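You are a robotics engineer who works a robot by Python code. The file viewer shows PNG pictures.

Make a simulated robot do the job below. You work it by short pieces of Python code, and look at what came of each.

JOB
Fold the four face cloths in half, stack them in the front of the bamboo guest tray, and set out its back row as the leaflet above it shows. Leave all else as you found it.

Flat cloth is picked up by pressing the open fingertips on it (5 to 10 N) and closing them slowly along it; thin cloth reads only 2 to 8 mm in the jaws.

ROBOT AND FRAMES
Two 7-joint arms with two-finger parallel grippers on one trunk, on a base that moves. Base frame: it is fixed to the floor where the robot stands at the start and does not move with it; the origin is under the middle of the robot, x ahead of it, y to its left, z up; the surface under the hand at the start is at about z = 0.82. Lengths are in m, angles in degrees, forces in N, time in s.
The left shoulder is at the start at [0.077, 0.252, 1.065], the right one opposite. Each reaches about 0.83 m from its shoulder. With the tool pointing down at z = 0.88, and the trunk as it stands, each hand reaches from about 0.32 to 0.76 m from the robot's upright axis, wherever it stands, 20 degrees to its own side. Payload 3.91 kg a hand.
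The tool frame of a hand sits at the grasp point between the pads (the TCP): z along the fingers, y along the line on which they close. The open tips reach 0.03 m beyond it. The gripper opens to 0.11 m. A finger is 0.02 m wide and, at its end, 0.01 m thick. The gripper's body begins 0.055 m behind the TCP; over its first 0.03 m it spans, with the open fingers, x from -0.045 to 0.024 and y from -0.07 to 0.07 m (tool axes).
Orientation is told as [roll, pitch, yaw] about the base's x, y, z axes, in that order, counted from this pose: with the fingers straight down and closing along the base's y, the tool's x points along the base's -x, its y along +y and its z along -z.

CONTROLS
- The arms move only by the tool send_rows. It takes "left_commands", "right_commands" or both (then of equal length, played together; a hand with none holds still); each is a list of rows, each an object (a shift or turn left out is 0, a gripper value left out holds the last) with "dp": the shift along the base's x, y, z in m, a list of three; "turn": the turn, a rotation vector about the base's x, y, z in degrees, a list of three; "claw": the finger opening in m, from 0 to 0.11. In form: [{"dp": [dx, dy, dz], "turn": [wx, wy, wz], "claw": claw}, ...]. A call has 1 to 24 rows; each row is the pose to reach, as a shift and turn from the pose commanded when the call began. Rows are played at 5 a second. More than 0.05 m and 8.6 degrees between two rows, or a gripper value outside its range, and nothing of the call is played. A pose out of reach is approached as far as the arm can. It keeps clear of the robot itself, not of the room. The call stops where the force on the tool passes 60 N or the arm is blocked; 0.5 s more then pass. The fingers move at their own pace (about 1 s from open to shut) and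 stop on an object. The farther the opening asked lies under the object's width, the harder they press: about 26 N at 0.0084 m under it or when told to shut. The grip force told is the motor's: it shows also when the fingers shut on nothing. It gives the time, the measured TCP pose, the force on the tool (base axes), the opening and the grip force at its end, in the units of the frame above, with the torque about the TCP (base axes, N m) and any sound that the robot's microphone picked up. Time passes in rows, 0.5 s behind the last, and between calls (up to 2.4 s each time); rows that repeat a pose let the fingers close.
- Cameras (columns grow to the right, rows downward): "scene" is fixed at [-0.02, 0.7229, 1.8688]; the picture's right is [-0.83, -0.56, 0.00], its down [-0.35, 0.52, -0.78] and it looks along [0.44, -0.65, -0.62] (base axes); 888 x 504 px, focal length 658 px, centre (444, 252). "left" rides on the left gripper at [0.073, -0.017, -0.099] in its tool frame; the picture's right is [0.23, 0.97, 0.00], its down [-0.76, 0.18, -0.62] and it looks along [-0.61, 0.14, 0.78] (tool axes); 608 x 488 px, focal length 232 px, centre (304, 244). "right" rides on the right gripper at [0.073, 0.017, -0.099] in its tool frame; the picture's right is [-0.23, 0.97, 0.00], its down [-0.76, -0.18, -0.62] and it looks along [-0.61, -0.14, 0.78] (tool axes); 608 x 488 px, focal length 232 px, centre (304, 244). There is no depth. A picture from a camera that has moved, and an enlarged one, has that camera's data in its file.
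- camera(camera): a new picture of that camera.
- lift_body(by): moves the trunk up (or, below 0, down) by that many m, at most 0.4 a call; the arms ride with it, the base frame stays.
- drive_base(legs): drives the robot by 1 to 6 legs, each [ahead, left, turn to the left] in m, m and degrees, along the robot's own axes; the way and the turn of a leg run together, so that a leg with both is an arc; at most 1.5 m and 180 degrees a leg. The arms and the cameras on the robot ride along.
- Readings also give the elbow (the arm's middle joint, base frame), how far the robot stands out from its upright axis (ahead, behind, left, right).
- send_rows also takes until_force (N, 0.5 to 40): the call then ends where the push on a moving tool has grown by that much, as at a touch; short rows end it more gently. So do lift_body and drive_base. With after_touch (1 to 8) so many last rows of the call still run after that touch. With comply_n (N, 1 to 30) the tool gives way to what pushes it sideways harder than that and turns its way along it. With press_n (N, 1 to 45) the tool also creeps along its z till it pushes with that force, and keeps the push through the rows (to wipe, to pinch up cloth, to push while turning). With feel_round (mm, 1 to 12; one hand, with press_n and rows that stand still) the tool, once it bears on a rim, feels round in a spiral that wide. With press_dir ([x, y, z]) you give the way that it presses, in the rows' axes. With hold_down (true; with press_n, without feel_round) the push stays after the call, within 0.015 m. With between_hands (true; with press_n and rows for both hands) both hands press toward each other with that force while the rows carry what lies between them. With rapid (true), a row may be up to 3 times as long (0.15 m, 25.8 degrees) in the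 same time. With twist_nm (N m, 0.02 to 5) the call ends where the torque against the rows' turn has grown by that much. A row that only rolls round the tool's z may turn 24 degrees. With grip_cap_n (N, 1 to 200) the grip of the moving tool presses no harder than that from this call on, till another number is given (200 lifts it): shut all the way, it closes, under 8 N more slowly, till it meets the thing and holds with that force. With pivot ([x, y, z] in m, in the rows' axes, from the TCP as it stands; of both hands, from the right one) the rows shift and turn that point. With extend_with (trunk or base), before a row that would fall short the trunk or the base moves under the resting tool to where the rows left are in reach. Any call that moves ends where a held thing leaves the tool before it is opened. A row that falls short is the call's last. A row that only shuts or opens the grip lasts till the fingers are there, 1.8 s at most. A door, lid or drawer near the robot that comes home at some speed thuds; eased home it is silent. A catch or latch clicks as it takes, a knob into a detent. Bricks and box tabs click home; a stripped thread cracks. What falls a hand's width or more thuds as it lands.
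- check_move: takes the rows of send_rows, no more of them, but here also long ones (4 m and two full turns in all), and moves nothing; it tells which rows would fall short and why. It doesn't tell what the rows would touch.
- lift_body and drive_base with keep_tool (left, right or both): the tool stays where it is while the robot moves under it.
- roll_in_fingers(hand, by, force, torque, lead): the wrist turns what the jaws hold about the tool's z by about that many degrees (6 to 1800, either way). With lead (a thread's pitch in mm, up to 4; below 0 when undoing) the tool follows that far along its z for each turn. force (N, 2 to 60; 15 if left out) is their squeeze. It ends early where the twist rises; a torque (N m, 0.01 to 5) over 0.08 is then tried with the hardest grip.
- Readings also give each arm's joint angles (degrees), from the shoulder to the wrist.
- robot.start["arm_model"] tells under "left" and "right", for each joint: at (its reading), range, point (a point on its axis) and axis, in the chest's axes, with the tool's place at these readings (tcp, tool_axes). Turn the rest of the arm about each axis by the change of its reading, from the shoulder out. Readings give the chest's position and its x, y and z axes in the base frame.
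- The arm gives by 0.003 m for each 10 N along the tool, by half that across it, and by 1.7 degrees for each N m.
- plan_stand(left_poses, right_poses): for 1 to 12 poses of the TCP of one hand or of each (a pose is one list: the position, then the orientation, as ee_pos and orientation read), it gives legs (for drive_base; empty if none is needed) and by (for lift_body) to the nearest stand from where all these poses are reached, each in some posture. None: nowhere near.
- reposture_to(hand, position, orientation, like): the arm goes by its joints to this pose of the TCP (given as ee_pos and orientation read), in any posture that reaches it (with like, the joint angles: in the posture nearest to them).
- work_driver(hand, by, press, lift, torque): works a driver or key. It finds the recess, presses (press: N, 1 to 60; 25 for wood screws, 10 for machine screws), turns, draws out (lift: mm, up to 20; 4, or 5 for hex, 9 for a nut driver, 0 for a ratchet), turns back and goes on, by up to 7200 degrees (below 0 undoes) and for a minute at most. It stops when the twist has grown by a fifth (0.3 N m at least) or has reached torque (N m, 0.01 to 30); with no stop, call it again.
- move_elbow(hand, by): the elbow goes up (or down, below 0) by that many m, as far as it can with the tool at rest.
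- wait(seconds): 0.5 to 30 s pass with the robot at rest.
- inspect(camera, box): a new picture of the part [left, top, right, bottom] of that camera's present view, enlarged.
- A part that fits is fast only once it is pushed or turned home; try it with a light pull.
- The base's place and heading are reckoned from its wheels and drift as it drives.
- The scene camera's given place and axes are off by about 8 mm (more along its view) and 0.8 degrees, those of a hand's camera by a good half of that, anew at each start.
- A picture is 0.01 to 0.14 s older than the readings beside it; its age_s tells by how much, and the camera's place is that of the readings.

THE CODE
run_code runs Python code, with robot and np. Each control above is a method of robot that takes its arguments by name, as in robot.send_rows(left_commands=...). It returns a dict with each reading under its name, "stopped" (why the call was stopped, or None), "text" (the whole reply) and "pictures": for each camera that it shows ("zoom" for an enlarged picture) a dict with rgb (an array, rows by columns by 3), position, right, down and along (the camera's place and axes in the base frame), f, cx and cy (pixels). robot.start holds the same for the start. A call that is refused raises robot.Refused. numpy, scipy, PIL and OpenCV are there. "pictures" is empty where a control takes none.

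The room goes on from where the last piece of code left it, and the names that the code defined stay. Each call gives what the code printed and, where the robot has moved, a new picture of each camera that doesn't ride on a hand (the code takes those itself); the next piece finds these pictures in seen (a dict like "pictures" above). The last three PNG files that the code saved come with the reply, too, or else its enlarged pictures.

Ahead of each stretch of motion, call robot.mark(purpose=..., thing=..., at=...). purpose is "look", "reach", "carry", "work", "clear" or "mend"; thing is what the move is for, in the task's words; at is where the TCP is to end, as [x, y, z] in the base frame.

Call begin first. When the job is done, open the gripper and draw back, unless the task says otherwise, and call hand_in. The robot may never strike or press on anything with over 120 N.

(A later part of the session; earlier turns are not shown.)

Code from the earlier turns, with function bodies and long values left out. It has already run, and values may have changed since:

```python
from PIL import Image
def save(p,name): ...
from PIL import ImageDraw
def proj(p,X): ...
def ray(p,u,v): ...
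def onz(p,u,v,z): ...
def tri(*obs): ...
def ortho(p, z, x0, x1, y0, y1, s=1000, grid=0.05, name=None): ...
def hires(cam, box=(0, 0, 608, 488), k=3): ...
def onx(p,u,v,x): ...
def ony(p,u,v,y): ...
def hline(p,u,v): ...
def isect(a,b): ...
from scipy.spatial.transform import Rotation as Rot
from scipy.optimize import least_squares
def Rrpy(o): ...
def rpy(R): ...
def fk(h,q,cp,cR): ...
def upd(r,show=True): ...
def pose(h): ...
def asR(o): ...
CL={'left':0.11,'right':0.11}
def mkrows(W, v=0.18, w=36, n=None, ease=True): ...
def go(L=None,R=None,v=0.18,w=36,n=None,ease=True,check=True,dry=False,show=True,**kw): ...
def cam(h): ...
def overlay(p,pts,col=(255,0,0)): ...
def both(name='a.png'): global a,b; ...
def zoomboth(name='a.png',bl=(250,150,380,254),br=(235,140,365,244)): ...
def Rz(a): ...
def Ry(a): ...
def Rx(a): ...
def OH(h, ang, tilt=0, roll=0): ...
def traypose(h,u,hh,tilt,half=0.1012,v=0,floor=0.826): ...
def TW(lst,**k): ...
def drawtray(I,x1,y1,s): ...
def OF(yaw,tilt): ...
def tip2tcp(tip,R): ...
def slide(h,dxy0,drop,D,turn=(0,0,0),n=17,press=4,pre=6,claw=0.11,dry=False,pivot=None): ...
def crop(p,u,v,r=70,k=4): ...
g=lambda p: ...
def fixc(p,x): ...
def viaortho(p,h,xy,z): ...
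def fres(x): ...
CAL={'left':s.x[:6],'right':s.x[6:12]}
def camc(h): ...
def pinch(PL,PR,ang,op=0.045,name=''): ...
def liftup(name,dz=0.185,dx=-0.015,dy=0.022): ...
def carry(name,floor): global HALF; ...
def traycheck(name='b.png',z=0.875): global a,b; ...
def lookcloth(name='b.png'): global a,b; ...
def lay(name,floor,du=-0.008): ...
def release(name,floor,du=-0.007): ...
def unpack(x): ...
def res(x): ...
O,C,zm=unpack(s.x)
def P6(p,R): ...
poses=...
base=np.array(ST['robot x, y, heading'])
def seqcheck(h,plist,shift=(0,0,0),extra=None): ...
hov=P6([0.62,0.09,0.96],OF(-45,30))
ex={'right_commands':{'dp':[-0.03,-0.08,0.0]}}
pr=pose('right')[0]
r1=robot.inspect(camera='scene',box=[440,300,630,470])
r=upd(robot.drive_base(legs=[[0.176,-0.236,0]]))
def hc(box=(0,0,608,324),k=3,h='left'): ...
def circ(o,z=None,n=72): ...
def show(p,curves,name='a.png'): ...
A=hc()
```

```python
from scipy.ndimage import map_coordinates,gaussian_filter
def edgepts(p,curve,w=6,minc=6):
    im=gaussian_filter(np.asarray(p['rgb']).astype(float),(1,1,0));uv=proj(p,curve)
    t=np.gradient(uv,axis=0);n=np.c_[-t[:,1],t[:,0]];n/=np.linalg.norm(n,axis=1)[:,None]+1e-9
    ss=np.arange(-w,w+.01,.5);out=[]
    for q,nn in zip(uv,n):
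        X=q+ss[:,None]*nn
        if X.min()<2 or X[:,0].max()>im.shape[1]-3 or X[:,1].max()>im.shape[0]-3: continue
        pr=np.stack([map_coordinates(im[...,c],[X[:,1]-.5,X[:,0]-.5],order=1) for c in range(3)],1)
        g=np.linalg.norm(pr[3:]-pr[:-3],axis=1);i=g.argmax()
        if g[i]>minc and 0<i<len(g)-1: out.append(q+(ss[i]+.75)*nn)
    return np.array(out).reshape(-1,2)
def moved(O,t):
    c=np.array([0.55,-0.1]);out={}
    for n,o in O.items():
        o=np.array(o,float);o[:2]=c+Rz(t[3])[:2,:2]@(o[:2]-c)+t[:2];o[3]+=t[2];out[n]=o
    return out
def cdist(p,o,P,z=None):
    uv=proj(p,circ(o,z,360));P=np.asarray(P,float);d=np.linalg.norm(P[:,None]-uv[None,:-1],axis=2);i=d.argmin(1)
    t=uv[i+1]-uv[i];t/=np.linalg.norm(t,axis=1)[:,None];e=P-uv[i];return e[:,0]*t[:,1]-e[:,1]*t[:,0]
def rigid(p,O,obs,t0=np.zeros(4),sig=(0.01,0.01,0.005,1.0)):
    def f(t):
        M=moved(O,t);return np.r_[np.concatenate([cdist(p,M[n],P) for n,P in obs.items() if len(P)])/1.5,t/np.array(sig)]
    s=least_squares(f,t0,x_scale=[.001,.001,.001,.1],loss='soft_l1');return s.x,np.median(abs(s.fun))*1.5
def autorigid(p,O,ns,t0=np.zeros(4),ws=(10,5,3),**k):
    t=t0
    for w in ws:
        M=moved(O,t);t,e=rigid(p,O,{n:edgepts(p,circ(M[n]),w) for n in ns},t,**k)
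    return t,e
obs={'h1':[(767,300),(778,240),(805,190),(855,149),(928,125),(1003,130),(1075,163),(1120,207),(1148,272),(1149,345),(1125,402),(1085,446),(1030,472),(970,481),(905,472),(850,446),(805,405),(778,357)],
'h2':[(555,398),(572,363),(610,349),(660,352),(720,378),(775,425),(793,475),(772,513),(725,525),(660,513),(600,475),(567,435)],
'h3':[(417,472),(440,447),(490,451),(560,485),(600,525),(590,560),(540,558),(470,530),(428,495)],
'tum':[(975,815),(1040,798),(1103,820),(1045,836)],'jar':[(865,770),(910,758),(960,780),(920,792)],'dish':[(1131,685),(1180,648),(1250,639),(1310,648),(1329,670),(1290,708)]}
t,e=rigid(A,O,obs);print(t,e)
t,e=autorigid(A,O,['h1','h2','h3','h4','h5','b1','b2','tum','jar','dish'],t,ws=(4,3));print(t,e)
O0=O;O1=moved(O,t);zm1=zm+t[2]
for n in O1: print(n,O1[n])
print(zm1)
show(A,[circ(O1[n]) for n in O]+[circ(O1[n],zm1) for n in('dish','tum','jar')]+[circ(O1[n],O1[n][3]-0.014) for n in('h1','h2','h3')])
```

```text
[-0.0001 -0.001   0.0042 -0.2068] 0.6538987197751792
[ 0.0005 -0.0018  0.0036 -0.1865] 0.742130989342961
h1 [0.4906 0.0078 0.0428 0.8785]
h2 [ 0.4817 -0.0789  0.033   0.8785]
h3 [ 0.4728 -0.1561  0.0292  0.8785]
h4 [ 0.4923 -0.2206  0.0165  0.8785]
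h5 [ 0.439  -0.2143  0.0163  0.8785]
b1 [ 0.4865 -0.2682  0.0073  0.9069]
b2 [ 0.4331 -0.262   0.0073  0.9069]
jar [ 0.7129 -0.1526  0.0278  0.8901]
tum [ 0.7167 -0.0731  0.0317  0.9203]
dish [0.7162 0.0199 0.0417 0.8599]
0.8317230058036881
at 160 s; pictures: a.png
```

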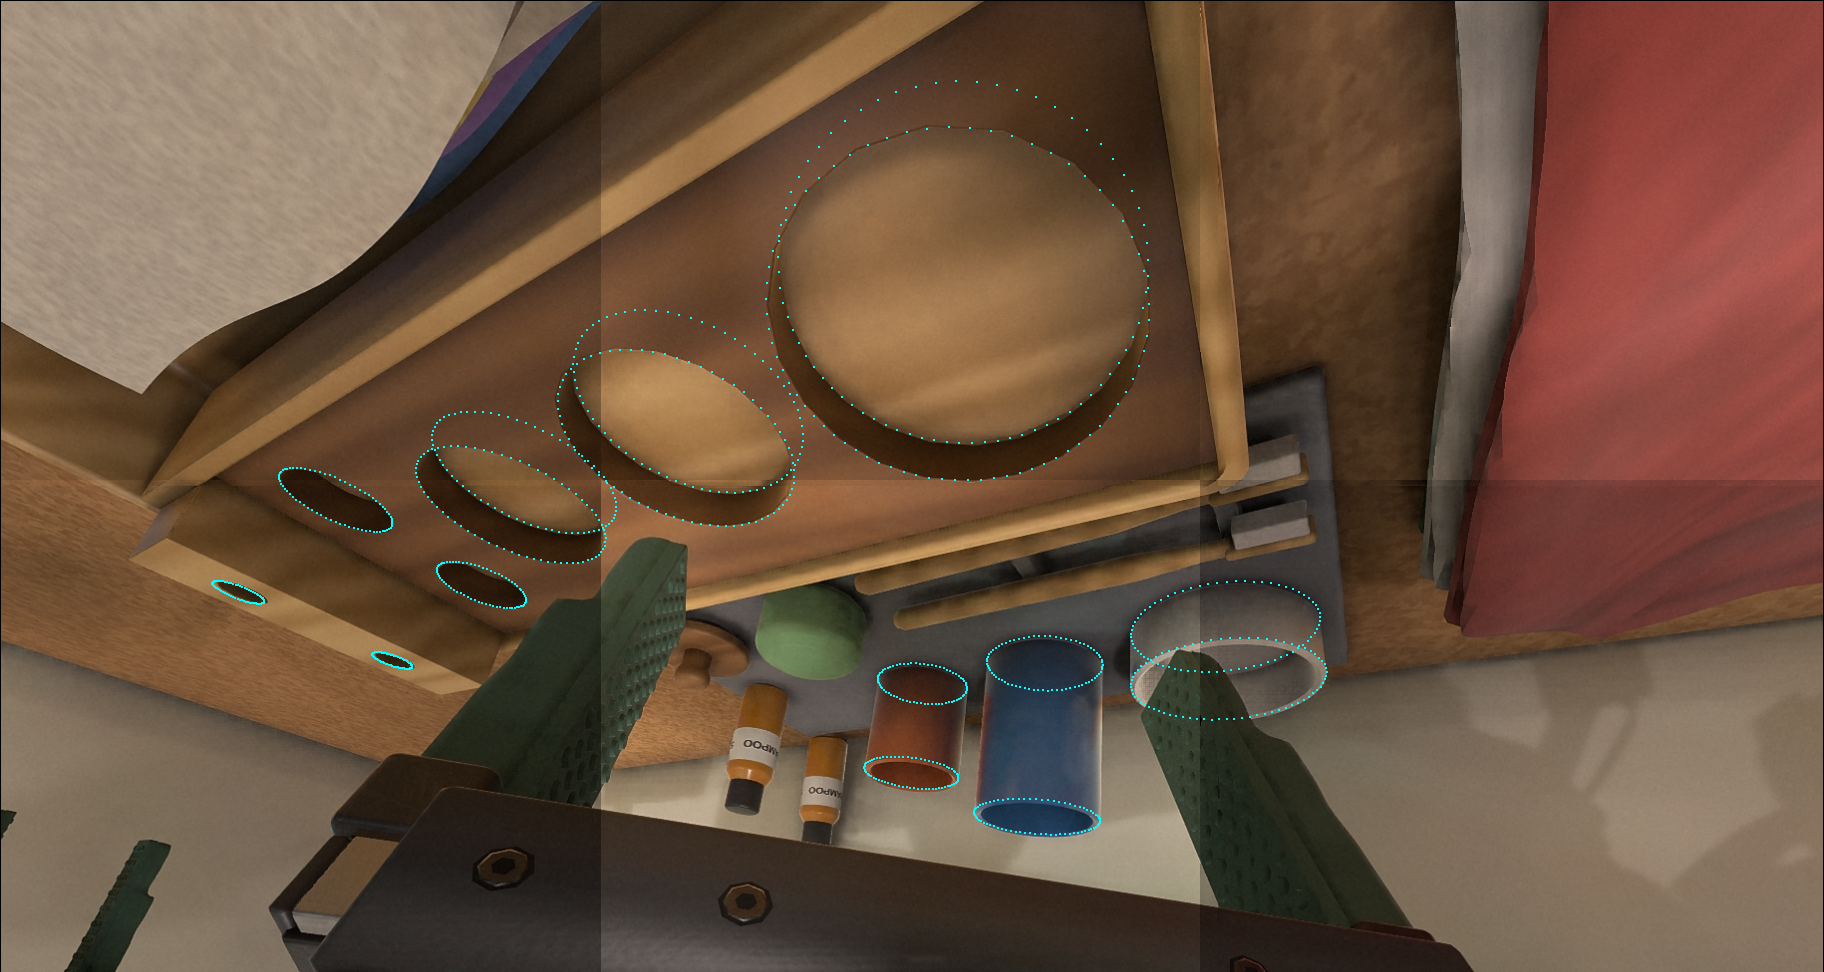

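```python
print('shirt corner',tri((A,1463,633),(C['S'],200,858)))
def grasp_pose(c,ztip,yaw,tilt,beyond):
    R=OF(yaw,tilt);tip=np.r_[np.asarray(c[:2])+beyond*Rz(yaw)[:2,0],ztip];return tip2tcp(tip,R),R
g,Rg=grasp_pose(O1['dish'],zm1+0.018,-45,30,0.004);print(g)
robot.mark(purpose='reach',thing='soap dish',at=list(g))
r=go(L=[([0.59,0.04,0.928],Rg,0.11),(g-0.04*Rg[:,2],Rg,0.11)],v=0.13)
A=hc();show(A,[circ(O1[n]) for n in('dish','tum','jar')]+[circ(O1[n],zm1) for n in('dish','tum','jar')])
```

```text
shirt corner (array([0.6725, 0.1068, 0.8745]), [0.0019901402052046355, 0.001990140205204696])
[0.7084 0.0276 0.8757]
t 162.4 stopped: None
  left [0.6942, 0.0413, 0.9101] [-0.1, -30.0, -44.9] F [1.1, 0.1, -0.3] w 0.1098 0.1 elb [0.351, 0.2421, 1.0369] q [114.7, 38.0, -74.8, 69.8, 88.2, -68.8, -14.6]
  right [0.4501, -0.5005, 1.0035] [-0.1, 0.3, 85.0] F [0.3, 0.1, 0.4] w 0.0488 0.0 elb [0.23, -0.714, 1.1581] q [-27.3, 120.9, 74.4, 110.9, 108.0, -95.0, -35.4]
  | ["left joints allow a turn about the tool's z of: [150.0, -180.0]"]
at 162 s; pictures: scene, a.png
```

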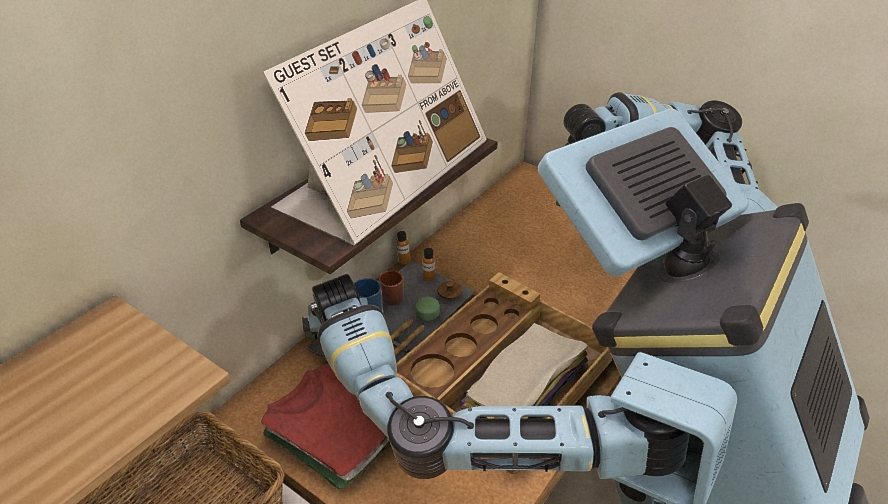

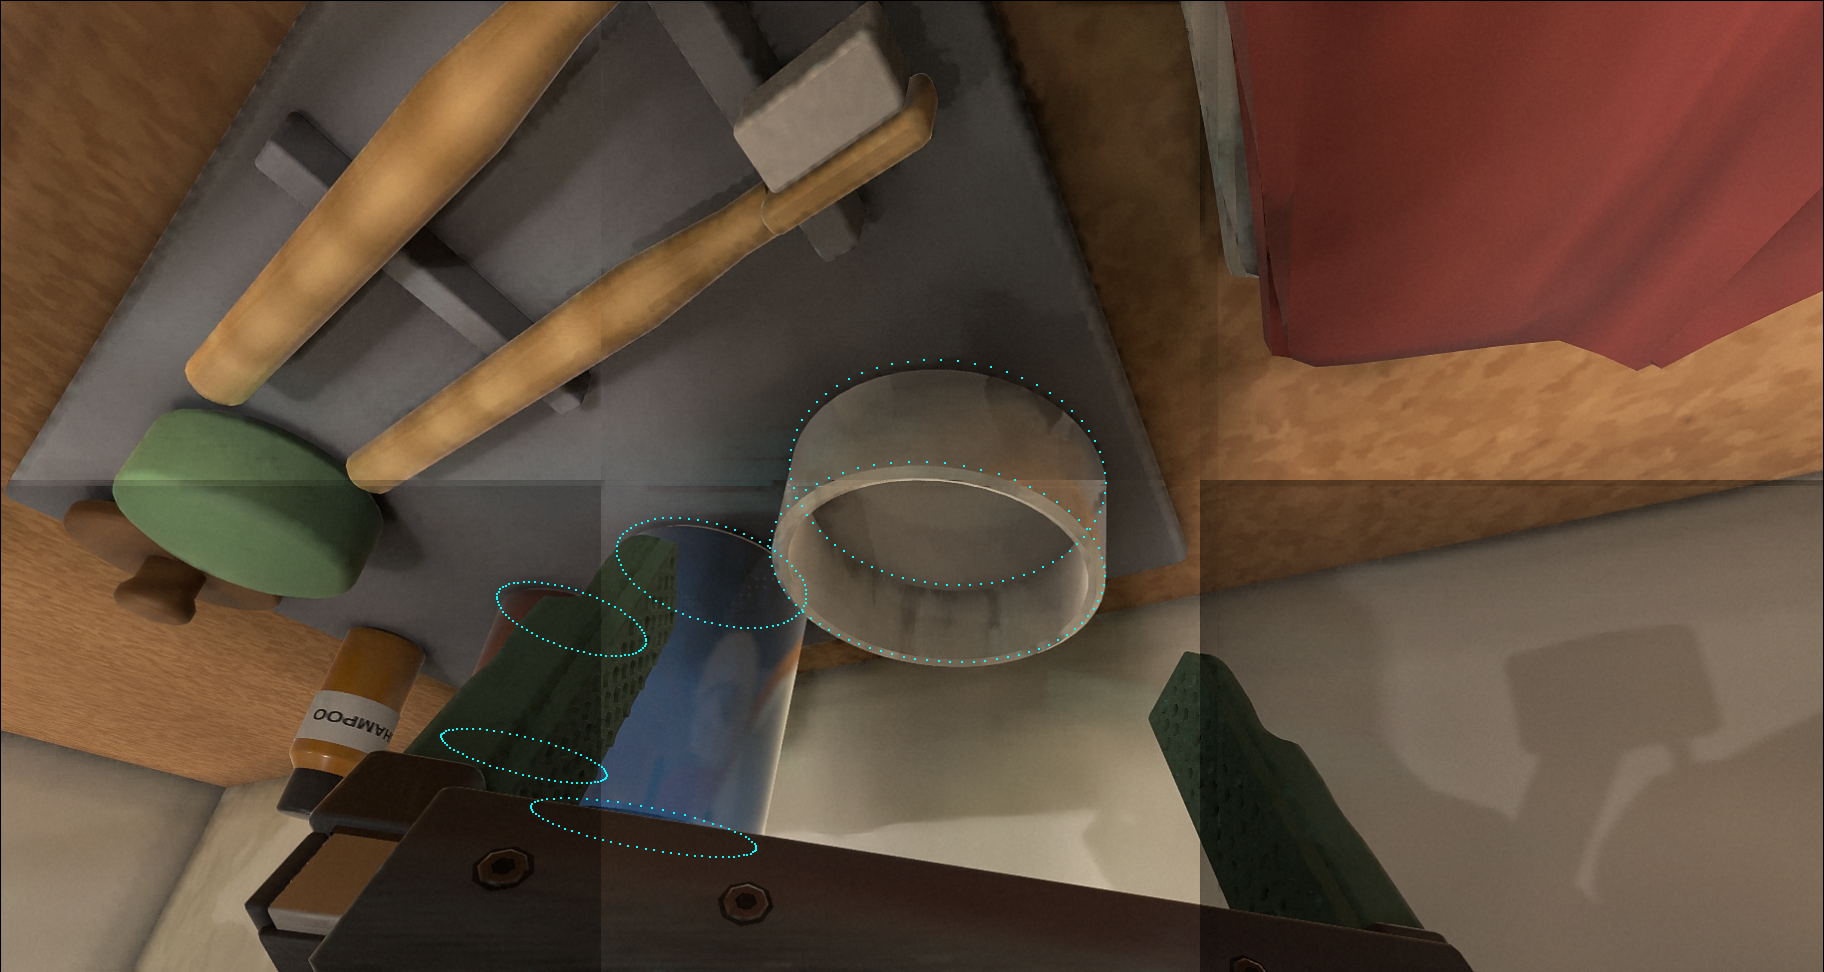

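```python
A_dish=A
def fitcirc(p,o,ws=(6,3),free=(0,1,3),P=None,arc=None):
    o=np.array(o,float);fr=list(free);o0=o.copy()
    for w in (ws if P is None else [0]):
        c=circ(o,n=144)
        if arc is not None: c=c[arc(c)]
        pts_=edgepts(p,c,w) if P is None else P
        def f(x):
            q=o.copy();q[fr]=x;return np.r_[cdist(p,q,pts_)/1.0,(x-o0[fr])/0.004]
        s=least_squares(f,o[fr],x_scale=0.001,loss='cauchy');o[fr]=s.x
    return o,float(np.median(abs(s.fun)))
od,e=fitcirc(A,O1['dish'],free=(0,1,2,3),P=[(772,545),(785,505),(830,477),(880,465),(930,463),(990,474),(1050,502),(1092,540),(1105,578),(1095,615),(1055,650),(1000,665),(950,666),(890,657),(830,630),(785,588)]);print(od,e)
g,Rg=grasp_pose(od,zm1+0.0185,-45,30,0.004)
r=go(L=[(g,Rg,0.11)],v=0.08,show=False)
def grip(cap=200,claw=0.0,n=2):
    r=upd(robot.send_rows(left_commands=[{'dp':[0,0,0],'claw':claw}]*n,grip_cap_n=cap));CL['left']=claw;return r
r=grip(22)
A=hc((150,60,500,324),3);show(A,[circ(od),circ(od,zm1)])
```

```text
[0.7163 0.0199 0.0416 0.8599] 1.5489988206640901
t 165.1 stopped: None
  left [0.7086, 0.0274, 0.8766] [-0.1, -30.1, -44.9] F [1.4, -0.1, 0.1] w 0.0824 20.0 elb [0.361, 0.223, 1.0262] q [113.1, 34.3, -77.0, 64.7, 88.1, -64.8, -16.4]
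  right [0.45, -0.5005, 1.0035] [-0.1, 0.3, 85.0] F [0.3, -0.1, 0.4] w 0.0488 0.0 elb [0.23, -0.714, 1.1581] q [-27.2, 120.9, 74.5, 110.9, 108.1, -95.1, -35.4]
  | ["left joints allow a turn about the tool's z of: [150.0, -190.0]"]
at 165 s; pictures: scene, a.png
```

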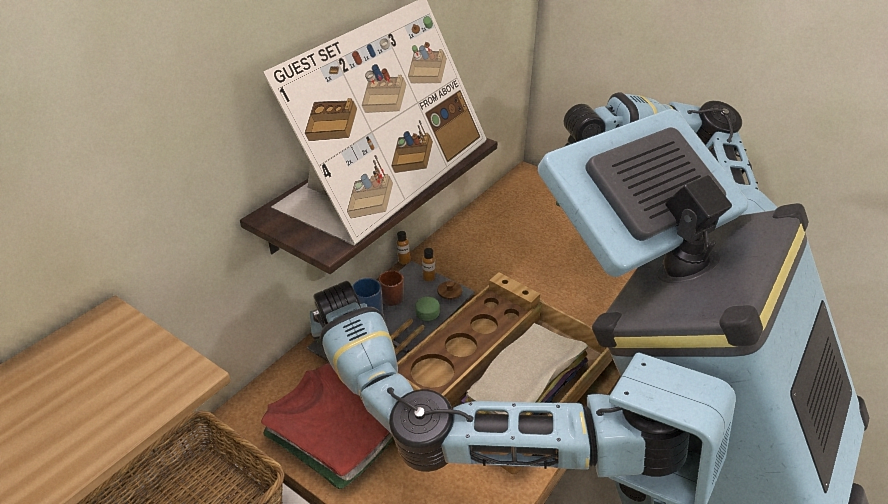

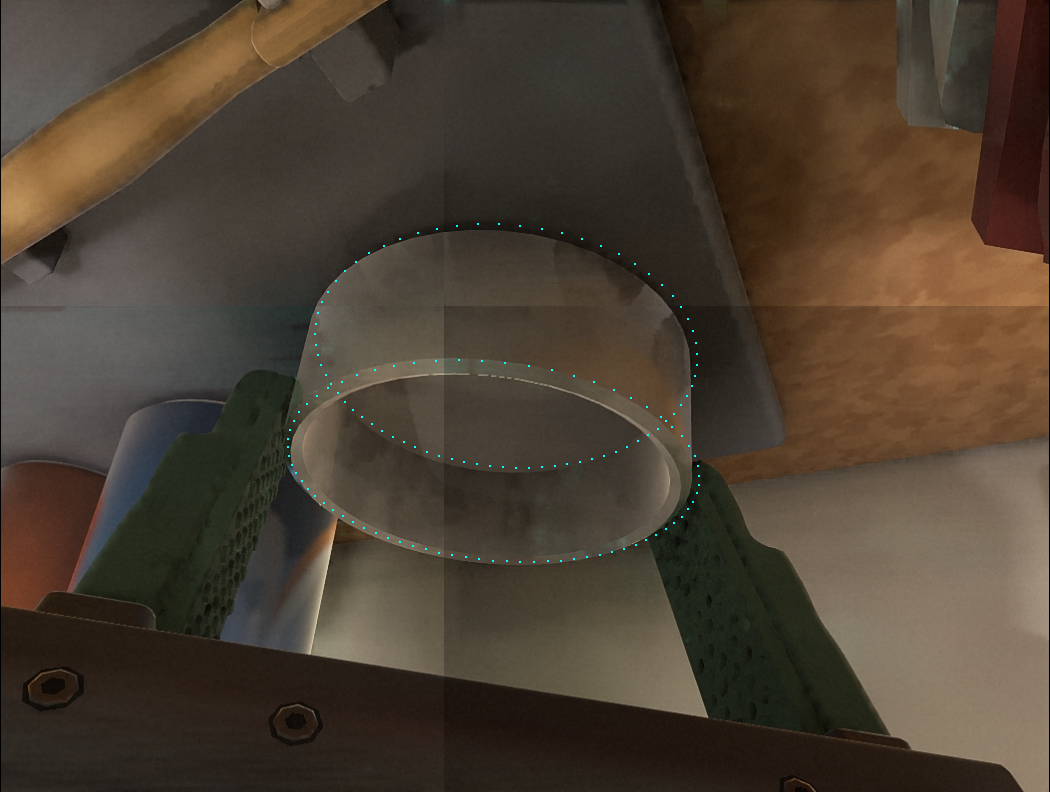

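```python
od,e=fitcirc(A,od,free=(0,1),P=[(286,450),(300,408),(350,375),(420,359),(480,360),(560,375),(640,411),(685,455),(692,490),(660,535),(590,558),(520,564),(440,555),(360,526),(305,487)]);print(od,e)
Pg,Rg=pose('left');off=np.r_[od[:2],zm1]-Pg   # object's base centre from the TCP
tgt=np.r_[O1['h1'][:2],O1['h1'][3]+0.011]-off
robot.mark(purpose='carry',thing='soap dish',at=list(tgt-[0,0,0.025]))
r=go(L=[(Pg+[-0.008,0,0.028],Rg,0),(Pg+[-0.09,-0.005,0.058],Rg,0),(tgt+[0.02,0,0.003],Rg,0),(tgt,Rg,0)],v=0.11)
A=hc((120,30,520,324),3);P,R=pose('left');oc=np.r_[(P+off)[:2],od[2],(P+off)[2]+0.0282]
show(A,[circ(O1['h1']),circ(O1['h2']),circ(oc),circ(oc,oc[3]-0.0282)])
```

```text
[0.7158 0.0194 0.0416 0.8599] 1.4522936548139043
t 168.3 stopped: None
  left [0.4835, 0.0156, 0.9344] [-0.1, -30.0, -45.0] F [1.4, 0.0, -1.0] w 0.0824 20.7 elb [0.2549, 0.341, 1.05] q [114.1, 62.0, -74.5, 125.1, 82.2, -70.7, 19.5]
  right [0.45, -0.5005, 1.0035] [-0.1, 0.3, 84.9] F [0.0, 0.3, 0.4] w 0.0488 0.0 elb [0.23, -0.7141, 1.159] q [-27.5, 120.8, 74.3, 111.0, 107.9, -94.9, -35.4]
  | ["left joints allow a turn about the tool's z of: [190.0, -150.0]"]
at 168 s; pictures: scene, a.png
```

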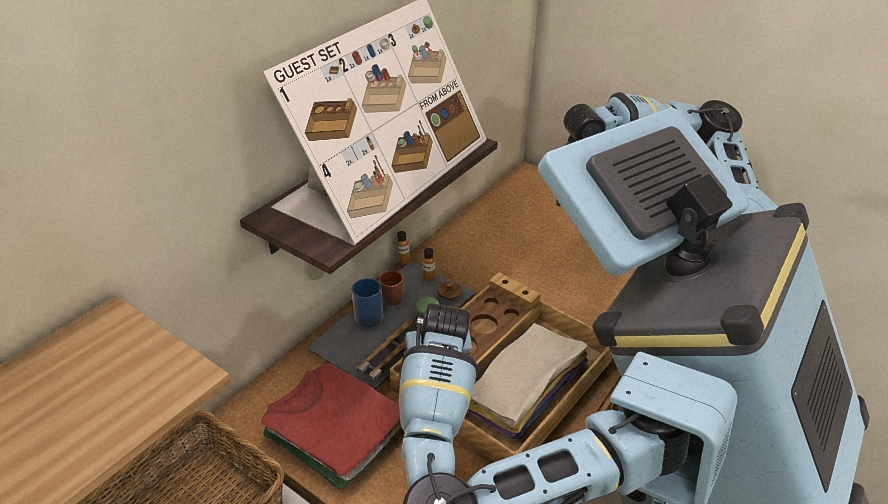

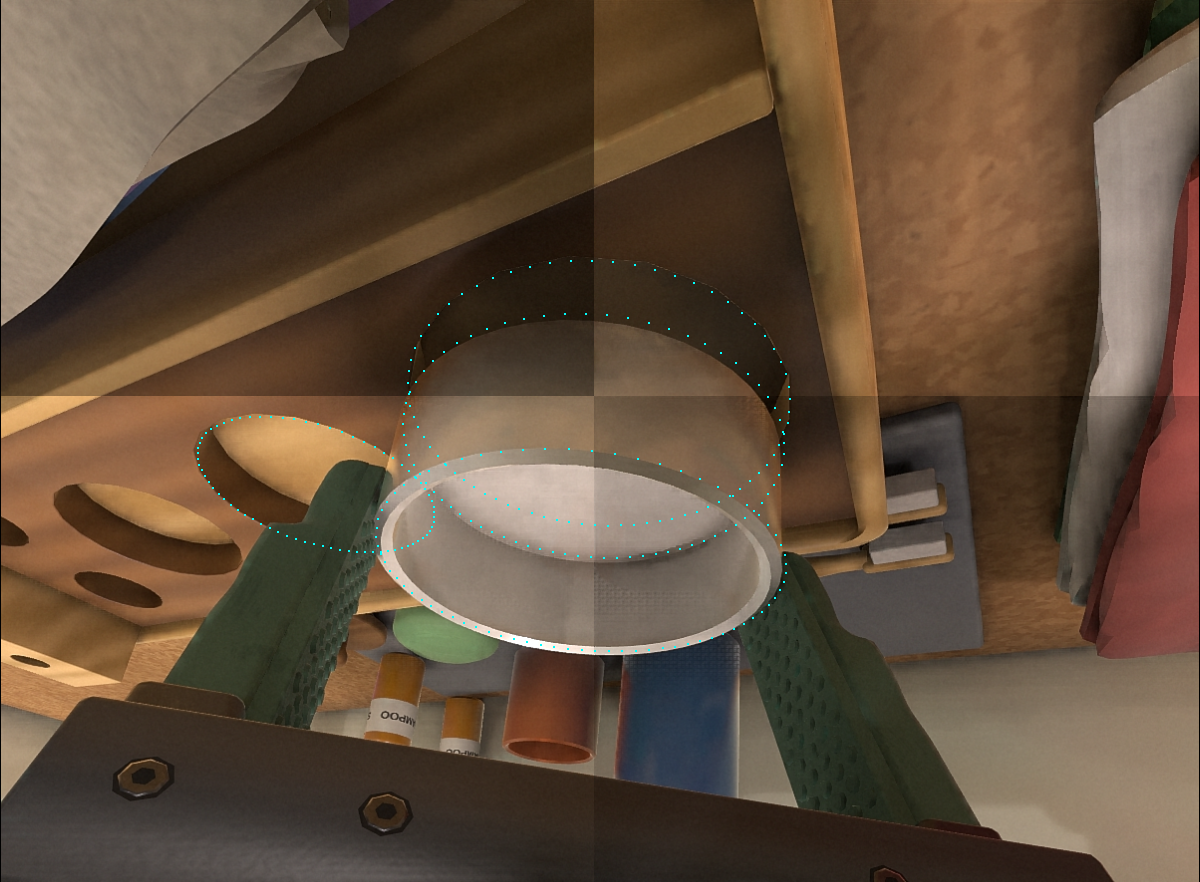

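```python
def lower(d,dxy=(0,0),f=3.0,step=0.004,claw=0.0):
    n=int(np.ceil(d/step));z0=pose('left')[0][2]
    rows=[{'dp':[dxy[0]*min(1,(i+1)/1.5),dxy[1]*min(1,(i+1)/1.5),-d*(i+1)/n],'claw':claw} for i in range(n)]
    r=upd(robot.send_rows(left_commands=rows,until_force=f));print('went down',round(z0-pose('left')[0][2],4),'torque',r['left_torque']);return r
r=lower(0.028,(0.0003,0.0003))
A=hc((120,30,520,324),3);P,R=pose('left');oc=np.r_[(P+off)[:2],od[2],(P+off)[2]+0.0282];print(oc)
show(A,[circ(O1['h1']),circ(O1['h2']),circ(oc)])
```

```text
t 170.4 stopped: stopped in row 7 (left hand): the force on the tool changed by as much as was asked; the commanded pose now lies on the row's line, as far along as the tool got
  left [0.4841, 0.0161, 0.9102] [-0.1, -30.0, -44.9] F [1.2, 0.4, 0.1] w 0.0823 20.3 elb [0.2521, 0.343, 1.0431] q [112.9, 62.4, -77.6, 125.2, 79.4, -67.4, 19.6]
  right [0.45, -0.5006, 1.0036] [-0.1, 0.3, 84.9] F [-0.3, 0.3, 0.3] w 0.0488 0.1 elb [0.2301, -0.7139, 1.158] q [-27.3, 120.9, 74.4, 110.9, 108.0, -95.0, -35.4]
  | ["left joints allow a turn about the tool's z of: [190.0, -150.0]", "stopped in row 7 (left hand): the force on the tool changed by as much as was asked; the commanded pose now lies on the row's line, as far along as the tool got"]
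went down 0.0242 torque [-0.08, 0.11, -0.06]
[0.4913 0.0081 0.0416 0.8935]
at 170 s; pictures: scene, a.png
```

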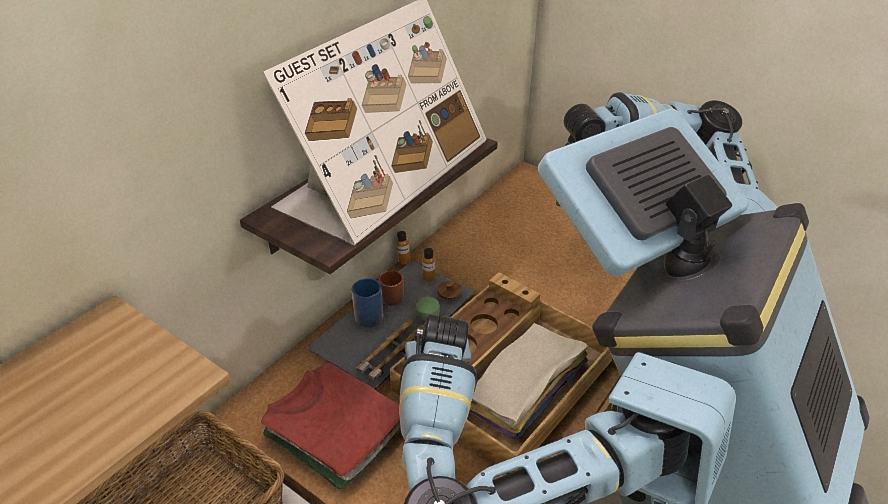

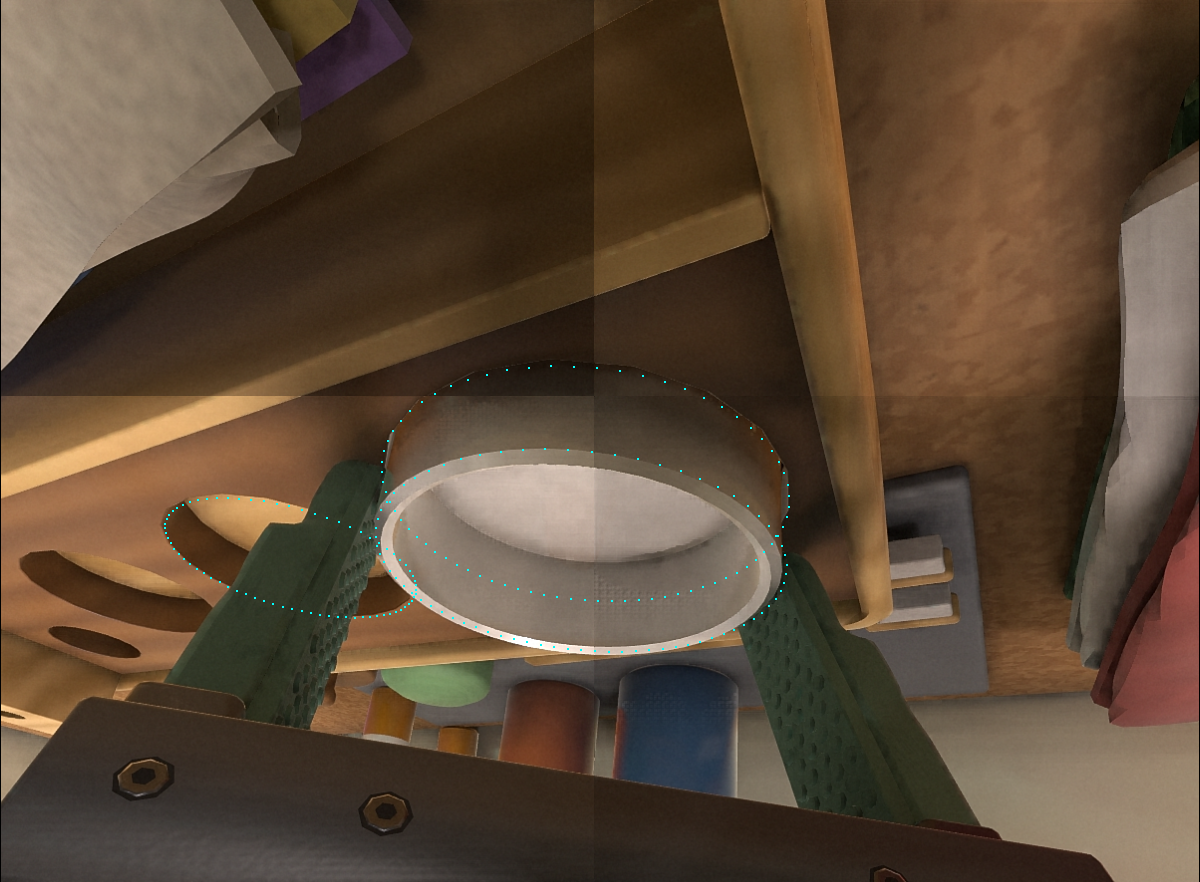

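```python
def letgo(claw,n=2):
    r=upd(robot.send_rows(left_commands=[{'dp':[0,0,0.0005],'claw':claw}]*n),False);CL['left']=claw;return r
robot.mark(purpose='clear',thing='soap dish',at=[0.478,0.021,0.94])
letgo(0.096,1)
g,Rg=grasp_pose(O1['tum'],0.897,-25,45,0.010);print(g)
robot.mark(purpose='reach',thing='blue tumbler',at=list(g))
P,R=pose('left')
r=go(L=[(P+[0,0.002,0.03],R,0.096),([0.57,-0.01,0.95],OF(-32,41),0.085),(g-0.045*Rg[:,2],Rg,0.082)],v=0.14)
A=hc((120,30,520,324),3);show(A,[circ(O1[n]) for n in('tum','jar')]+[circ(O1[n],zm1) for n in('tum','jar')])
```

```text
[ 0.7066 -0.0684  0.9182]
t 173.6 stopped: None
  left [0.678, -0.0552, 0.9509] [0.4, -44.9, -25.5] F [2.5, 0.6, -0.6] w 0.0833 0.1 elb [0.3568, 0.2311, 1.035] q [114.8, 36.0, -75.7, 91.2, 60.6, -61.4, 33.5]
  right [0.45, -0.5004, 1.0035] [-0.1, 0.3, 85.0] F [0.0, 0.0, 0.3] w 0.0488 0.0 elb [0.2299, -0.7129, 1.1571] q [-27.2, 120.9, 74.5, 110.9, 108.1, -95.2, -35.4]
  | ["left joints allow a turn about the tool's z of: [220.0, -190.0]"]
at 174 s; pictures: scene, a.png
```

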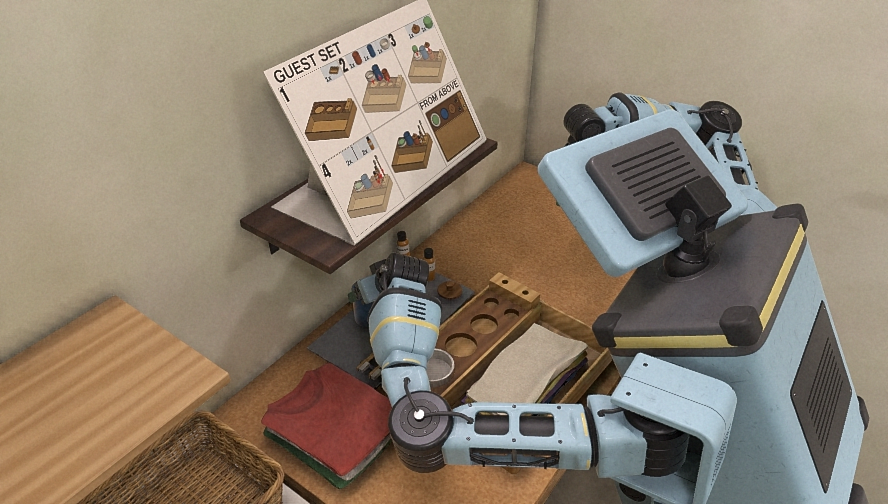

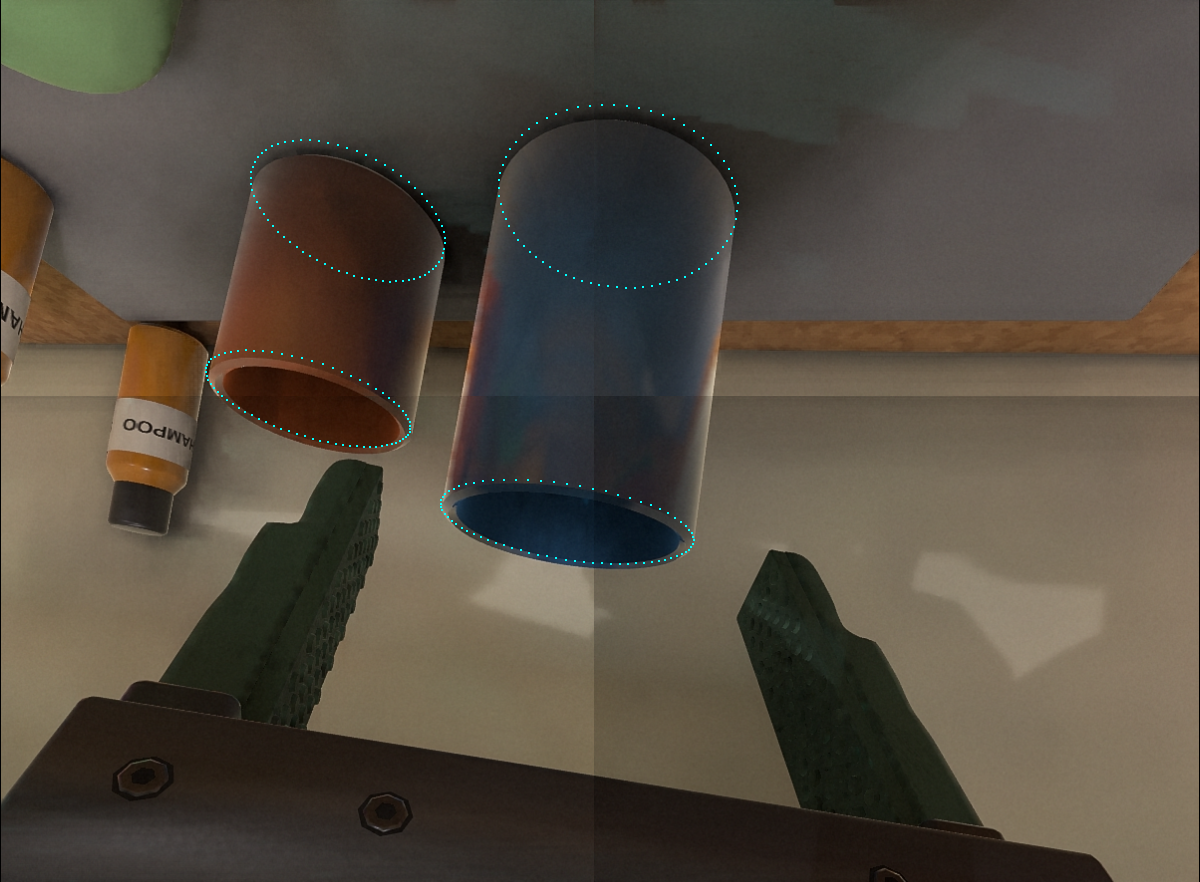

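```python
def fitcyl(p,o,top,base,H,ch=0.001,sig=(0.004,0.004,0.003)):
    o=np.array(o,float)
    def f(x):
        q=o.copy();q[[0,1,3]]=x;qb=q.copy();qb[2]-=ch
        return np.r_[cdist(p,q,top) if len(top) else [],cdist(p,qb,base,q[3]-H) if len(base) else [],(x-o[[0,1,3]])/np.array(sig)]
    s=least_squares(f,o[[0,1,3]],x_scale=0.001,loss='soft_l1');o[[0,1,3]]=s.x;return o,float(np.median(abs(s.fun)))
HT=O1['tum'][3]-zm1;HJ=O1['jar'][3]-zm1
ot,e=fitcyl(A,O1['tum'],[(441,508),(480,486),(540,484),(620,497),(680,523),(695,543),(660,566),(600,568),(520,556),(460,531)],[(503,170),(530,140),(580,121),(630,122),(690,148),(726,186)],HT);print(ot,e,HT,HJ)
A_tum=A
g,Rg=grasp_pose(ot,ot[3]-0.0235,-25,45,0.010)
r=go(L=[(g,Rg,0.082)],v=0.08,show=False)
r=grip(22)
A=hc((120,30,520,324),3);show(A,[circ(ot),circ(ot,ot[3]-HT)])
```

```text
[ 0.7185 -0.0739  0.0317  0.9207] 1.6588926826834705 0.0885655740071154 0.0583961835174962
t 176.2 stopped: None
  left [0.7082, -0.0695, 0.9176] [0.0, -45.2, -24.7] F [2.8, 0.8, -0.3] w 0.0635 20.8 elb [0.3688, 0.205, 1.0231] q [112.7, 30.9, -77.7, 82.1, 58.9, -56.1, 31.7]
  right [0.4501, -0.5006, 1.0035] [-0.1, 0.3, 84.9] F [-0.2, 0.4, 0.0] w 0.0488 0.1 elb [0.2296, -0.714, 1.1579] q [-27.3, 120.9, 74.4, 110.9, 108.0, -95.0, -35.4]
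  | ["left joints allow a turn about the tool's z of: [220.0, -190.0]"]
at 176 s; pictures: scene, a.png
```

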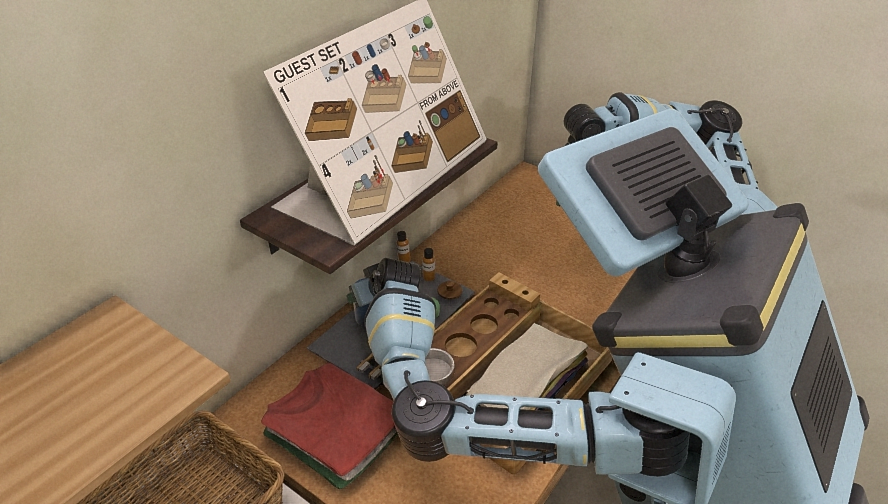

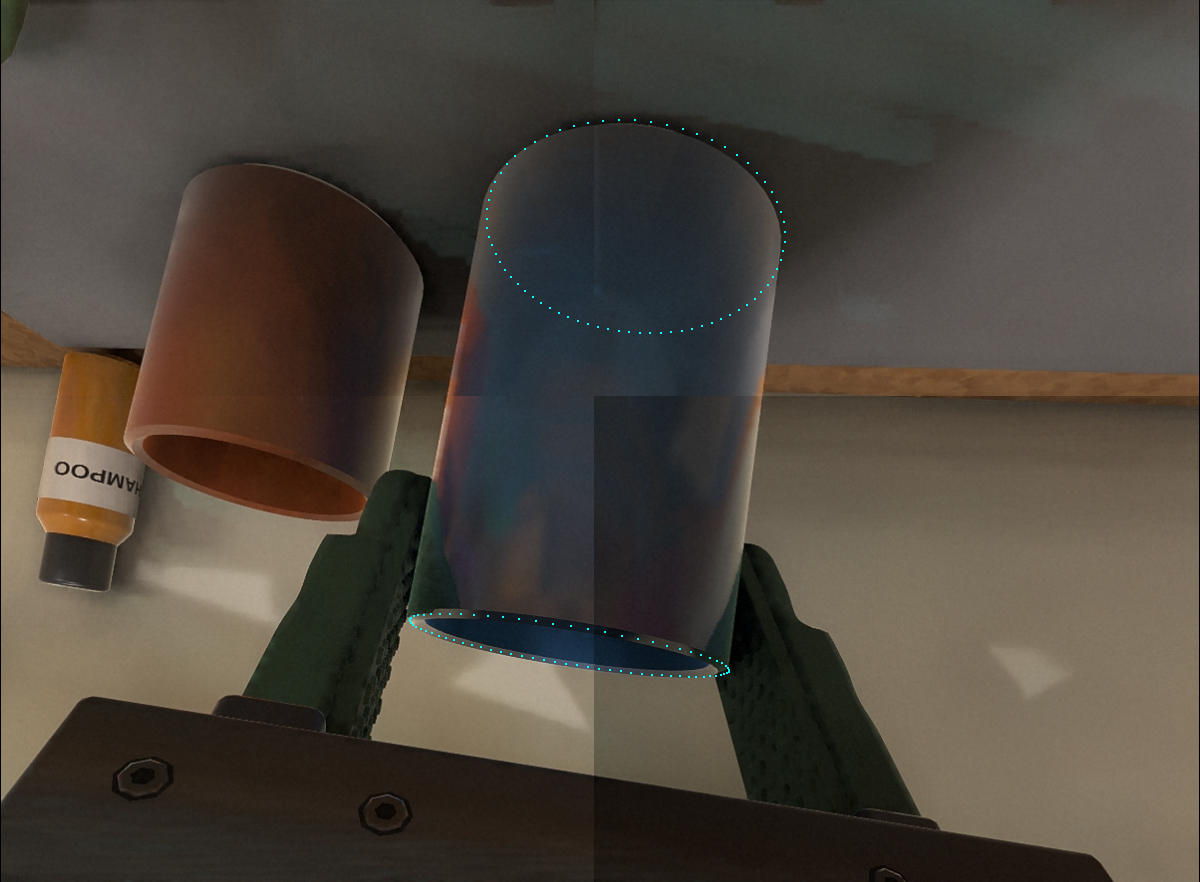

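```python
ot,e=fitcyl(A,ot,[(408,622),(450,608),(540,615),(640,634),(710,657),(729,672),(690,678),(600,673),(500,655)],[(487,198),(520,153),(570,128),(620,122),(680,133),(740,170),(777,220)],HT);print(ot,e)
def carry_to(ob,H,hole,name,Rt=None,clear=0.011,via=None):
    global off,offR
    Pg,Rg=pose('left');Rt=Rg if Rt is None else Rt
    offR=Rg.T@(np.r_[ob[:2],ob[3]-H]-Pg);off=Rt@offR
    tgt=np.r_[hole[:2],hole[3]+clear]-off
    robot.mark(purpose='carry',thing=name,at=list(tgt-[0,0,clear+0.014]))
    wp=via(Pg,Rg,tgt) if via else [(Pg+[-0.01,0,0.028],Rg,0),(Pg+[-0.095,0,0.058],Rg,0),(tgt+[0.02,0,0.003],Rt,0)]
    return go(L=wp+[(tgt,Rt,0)],v=0.11)
def held(ob,H):
    P,R=pose('left');b=P+R@offR;return np.r_[b[:2],ob[2],b[2]+H]
r=carry_to(ot,HT,O1['h2'],'blue tumbler')
A=hc((120,0,520,294),3);oc=held(ot,HT);print(oc)
show(A,[circ(O1[n]) for n in('h2','h3','h4','h5')]+[circ(oc),circ(oc,oc[3]-HT)])
```

```text
[ 0.7181 -0.0748  0.0317  0.9203] 2.309760823697713
t 179.4 stopped: None
  left [0.4711, -0.0733, 0.9754] [0.1, -45.1, -24.9] F [2.6, 0.4, -2.1] w 0.0635 20.1 elb [0.3201, 0.2841, 1.0502] q [116.4, 47.1, -74.3, 136.4, 55.1, -80.9, 64.7]
  right [0.4502, -0.5005, 1.0036] [-0.1, 0.3, 84.9] F [-0.1, -0.1, 0.2] w 0.0488 0.0 elb [0.2296, -0.714, 1.1579] q [-27.4, 120.8, 74.4, 110.9, 108.0, -95.0, -35.4]
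  | ["left joints allow a turn about the tool's z of: [260.0, -140.0]"]
[ 0.4809 -0.0784  0.0317  0.9781]
at 179 s; pictures: scene, a.png
```

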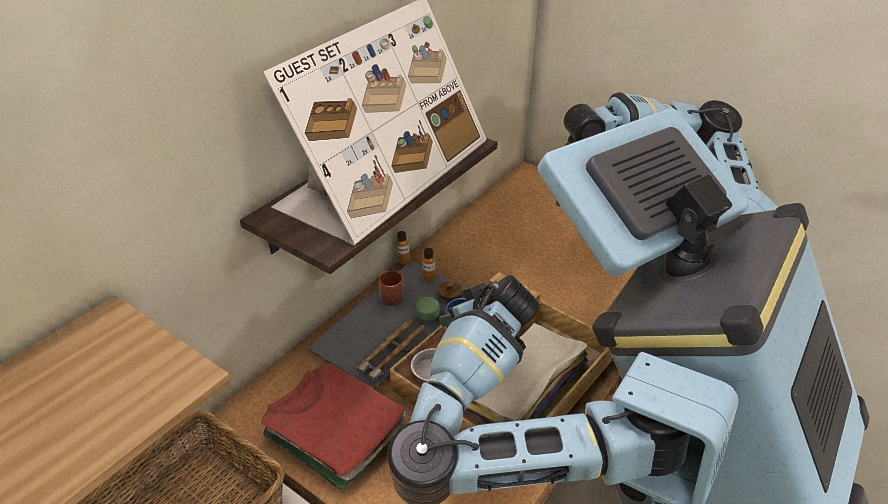

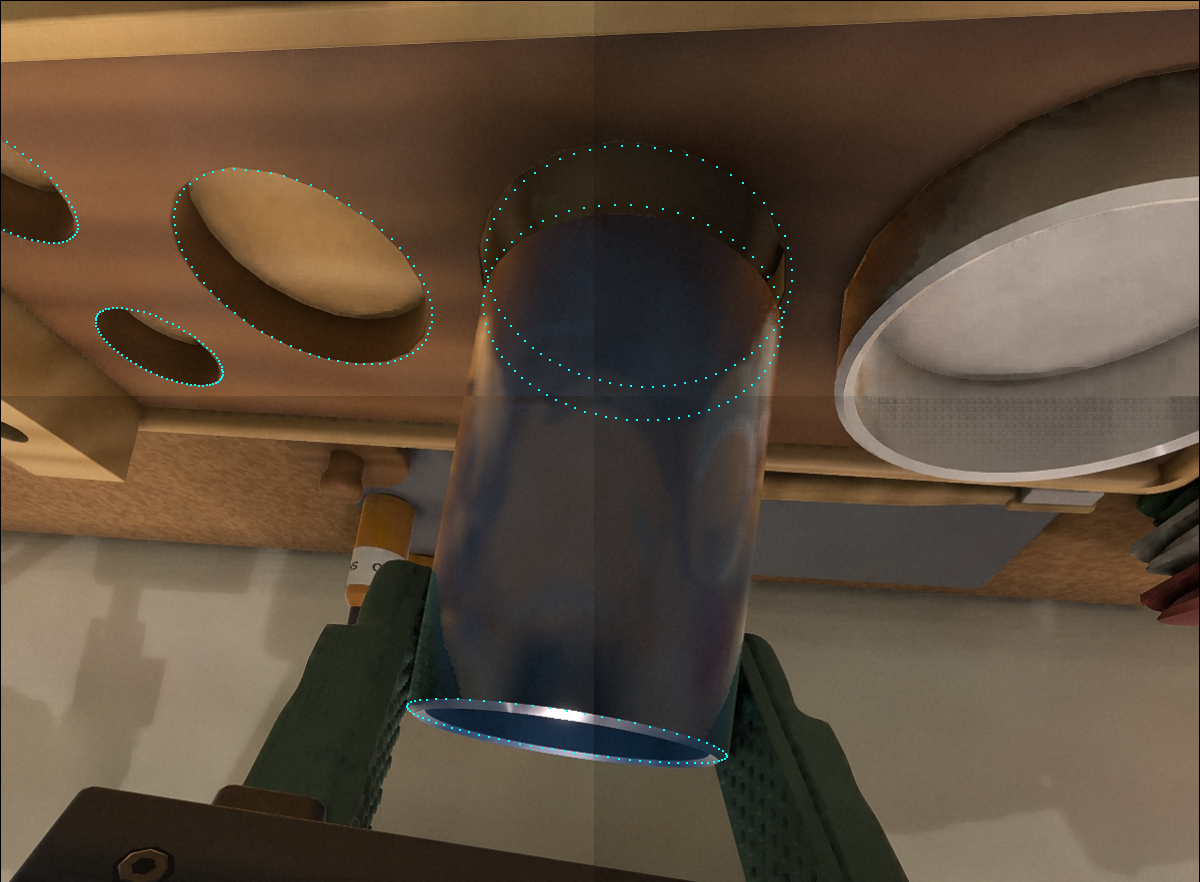

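```python
def holefit(p,ns,extra={}):
    t=np.zeros(4)
    for w in(8,4,3):
        M=moved(O1,t);ob={n:edgepts(p,circ(M[n]),w) for n in ns};ob.update(extra)
        t,e=rigid(p,O1,ob,t,sig=(0.003,0.003,0.002,0.2))
    print('hole shift',t,e);return moved(O1,t)
M=holefit(A,['h3','h4','h5'],{'h2':[(480,252),(487,212),(515,174),(560,149),(620,141),(680,149),(735,178),(770,215),(785,255)]})
d=M['h2'][:2]-oc[:2];print(M['h2'],d)
r=lower(0.029,d)
A=hc((120,0,520,294),3);oc=held(ot,HT);print(oc,oc[3]-HT)
show(A,[circ(M[n]) for n in('h2','h3','h4','h5')]+[circ(oc)])
```

```text
hole shift [-0.0005 -0.0008 -0.0006  0.4258] 0.2960266387075842
[ 0.4811 -0.0803  0.033   0.8779] [ 0.0002 -0.0018]
t 181.7 stopped: stopped in row 8 (left hand): the force on the tool changed by as much as was asked; the commanded pose now lies on the row's line, as far along as the tool got
  left [0.4722, -0.0753, 0.9511] [0.1, -45.1, -24.9] F [2.5, 1.0, -0.4] w 0.0635 20.0 elb [0.319, 0.2839, 1.0339] q [113.0, 47.1, -76.1, 136.6, 50.3, -79.6, 65.3]
  right [0.45, -0.5006, 1.0034] [-0.1, 0.3, 85.0] F [0.0, -0.2, 0.3] w 0.0488 0.1 elb [0.2296, -0.714, 1.1579] q [-27.4, 120.9, 74.4, 110.9, 108.0, -95.0, -35.4]
  | ["left joints allow a turn about the tool's z of: [270.0, -150.0]", "stopped in row 8 (left hand): the force on the tool changed by as much as was asked; the commanded pose now lies on the row's line, as far along as the tool got"]
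went down 0.0243 torque [-0.12, 0.19, -0.15]
[ 0.482  -0.0804  0.0317  0.9538] 0.8652080927091127
at 182 s; pictures: scene, a.png
```

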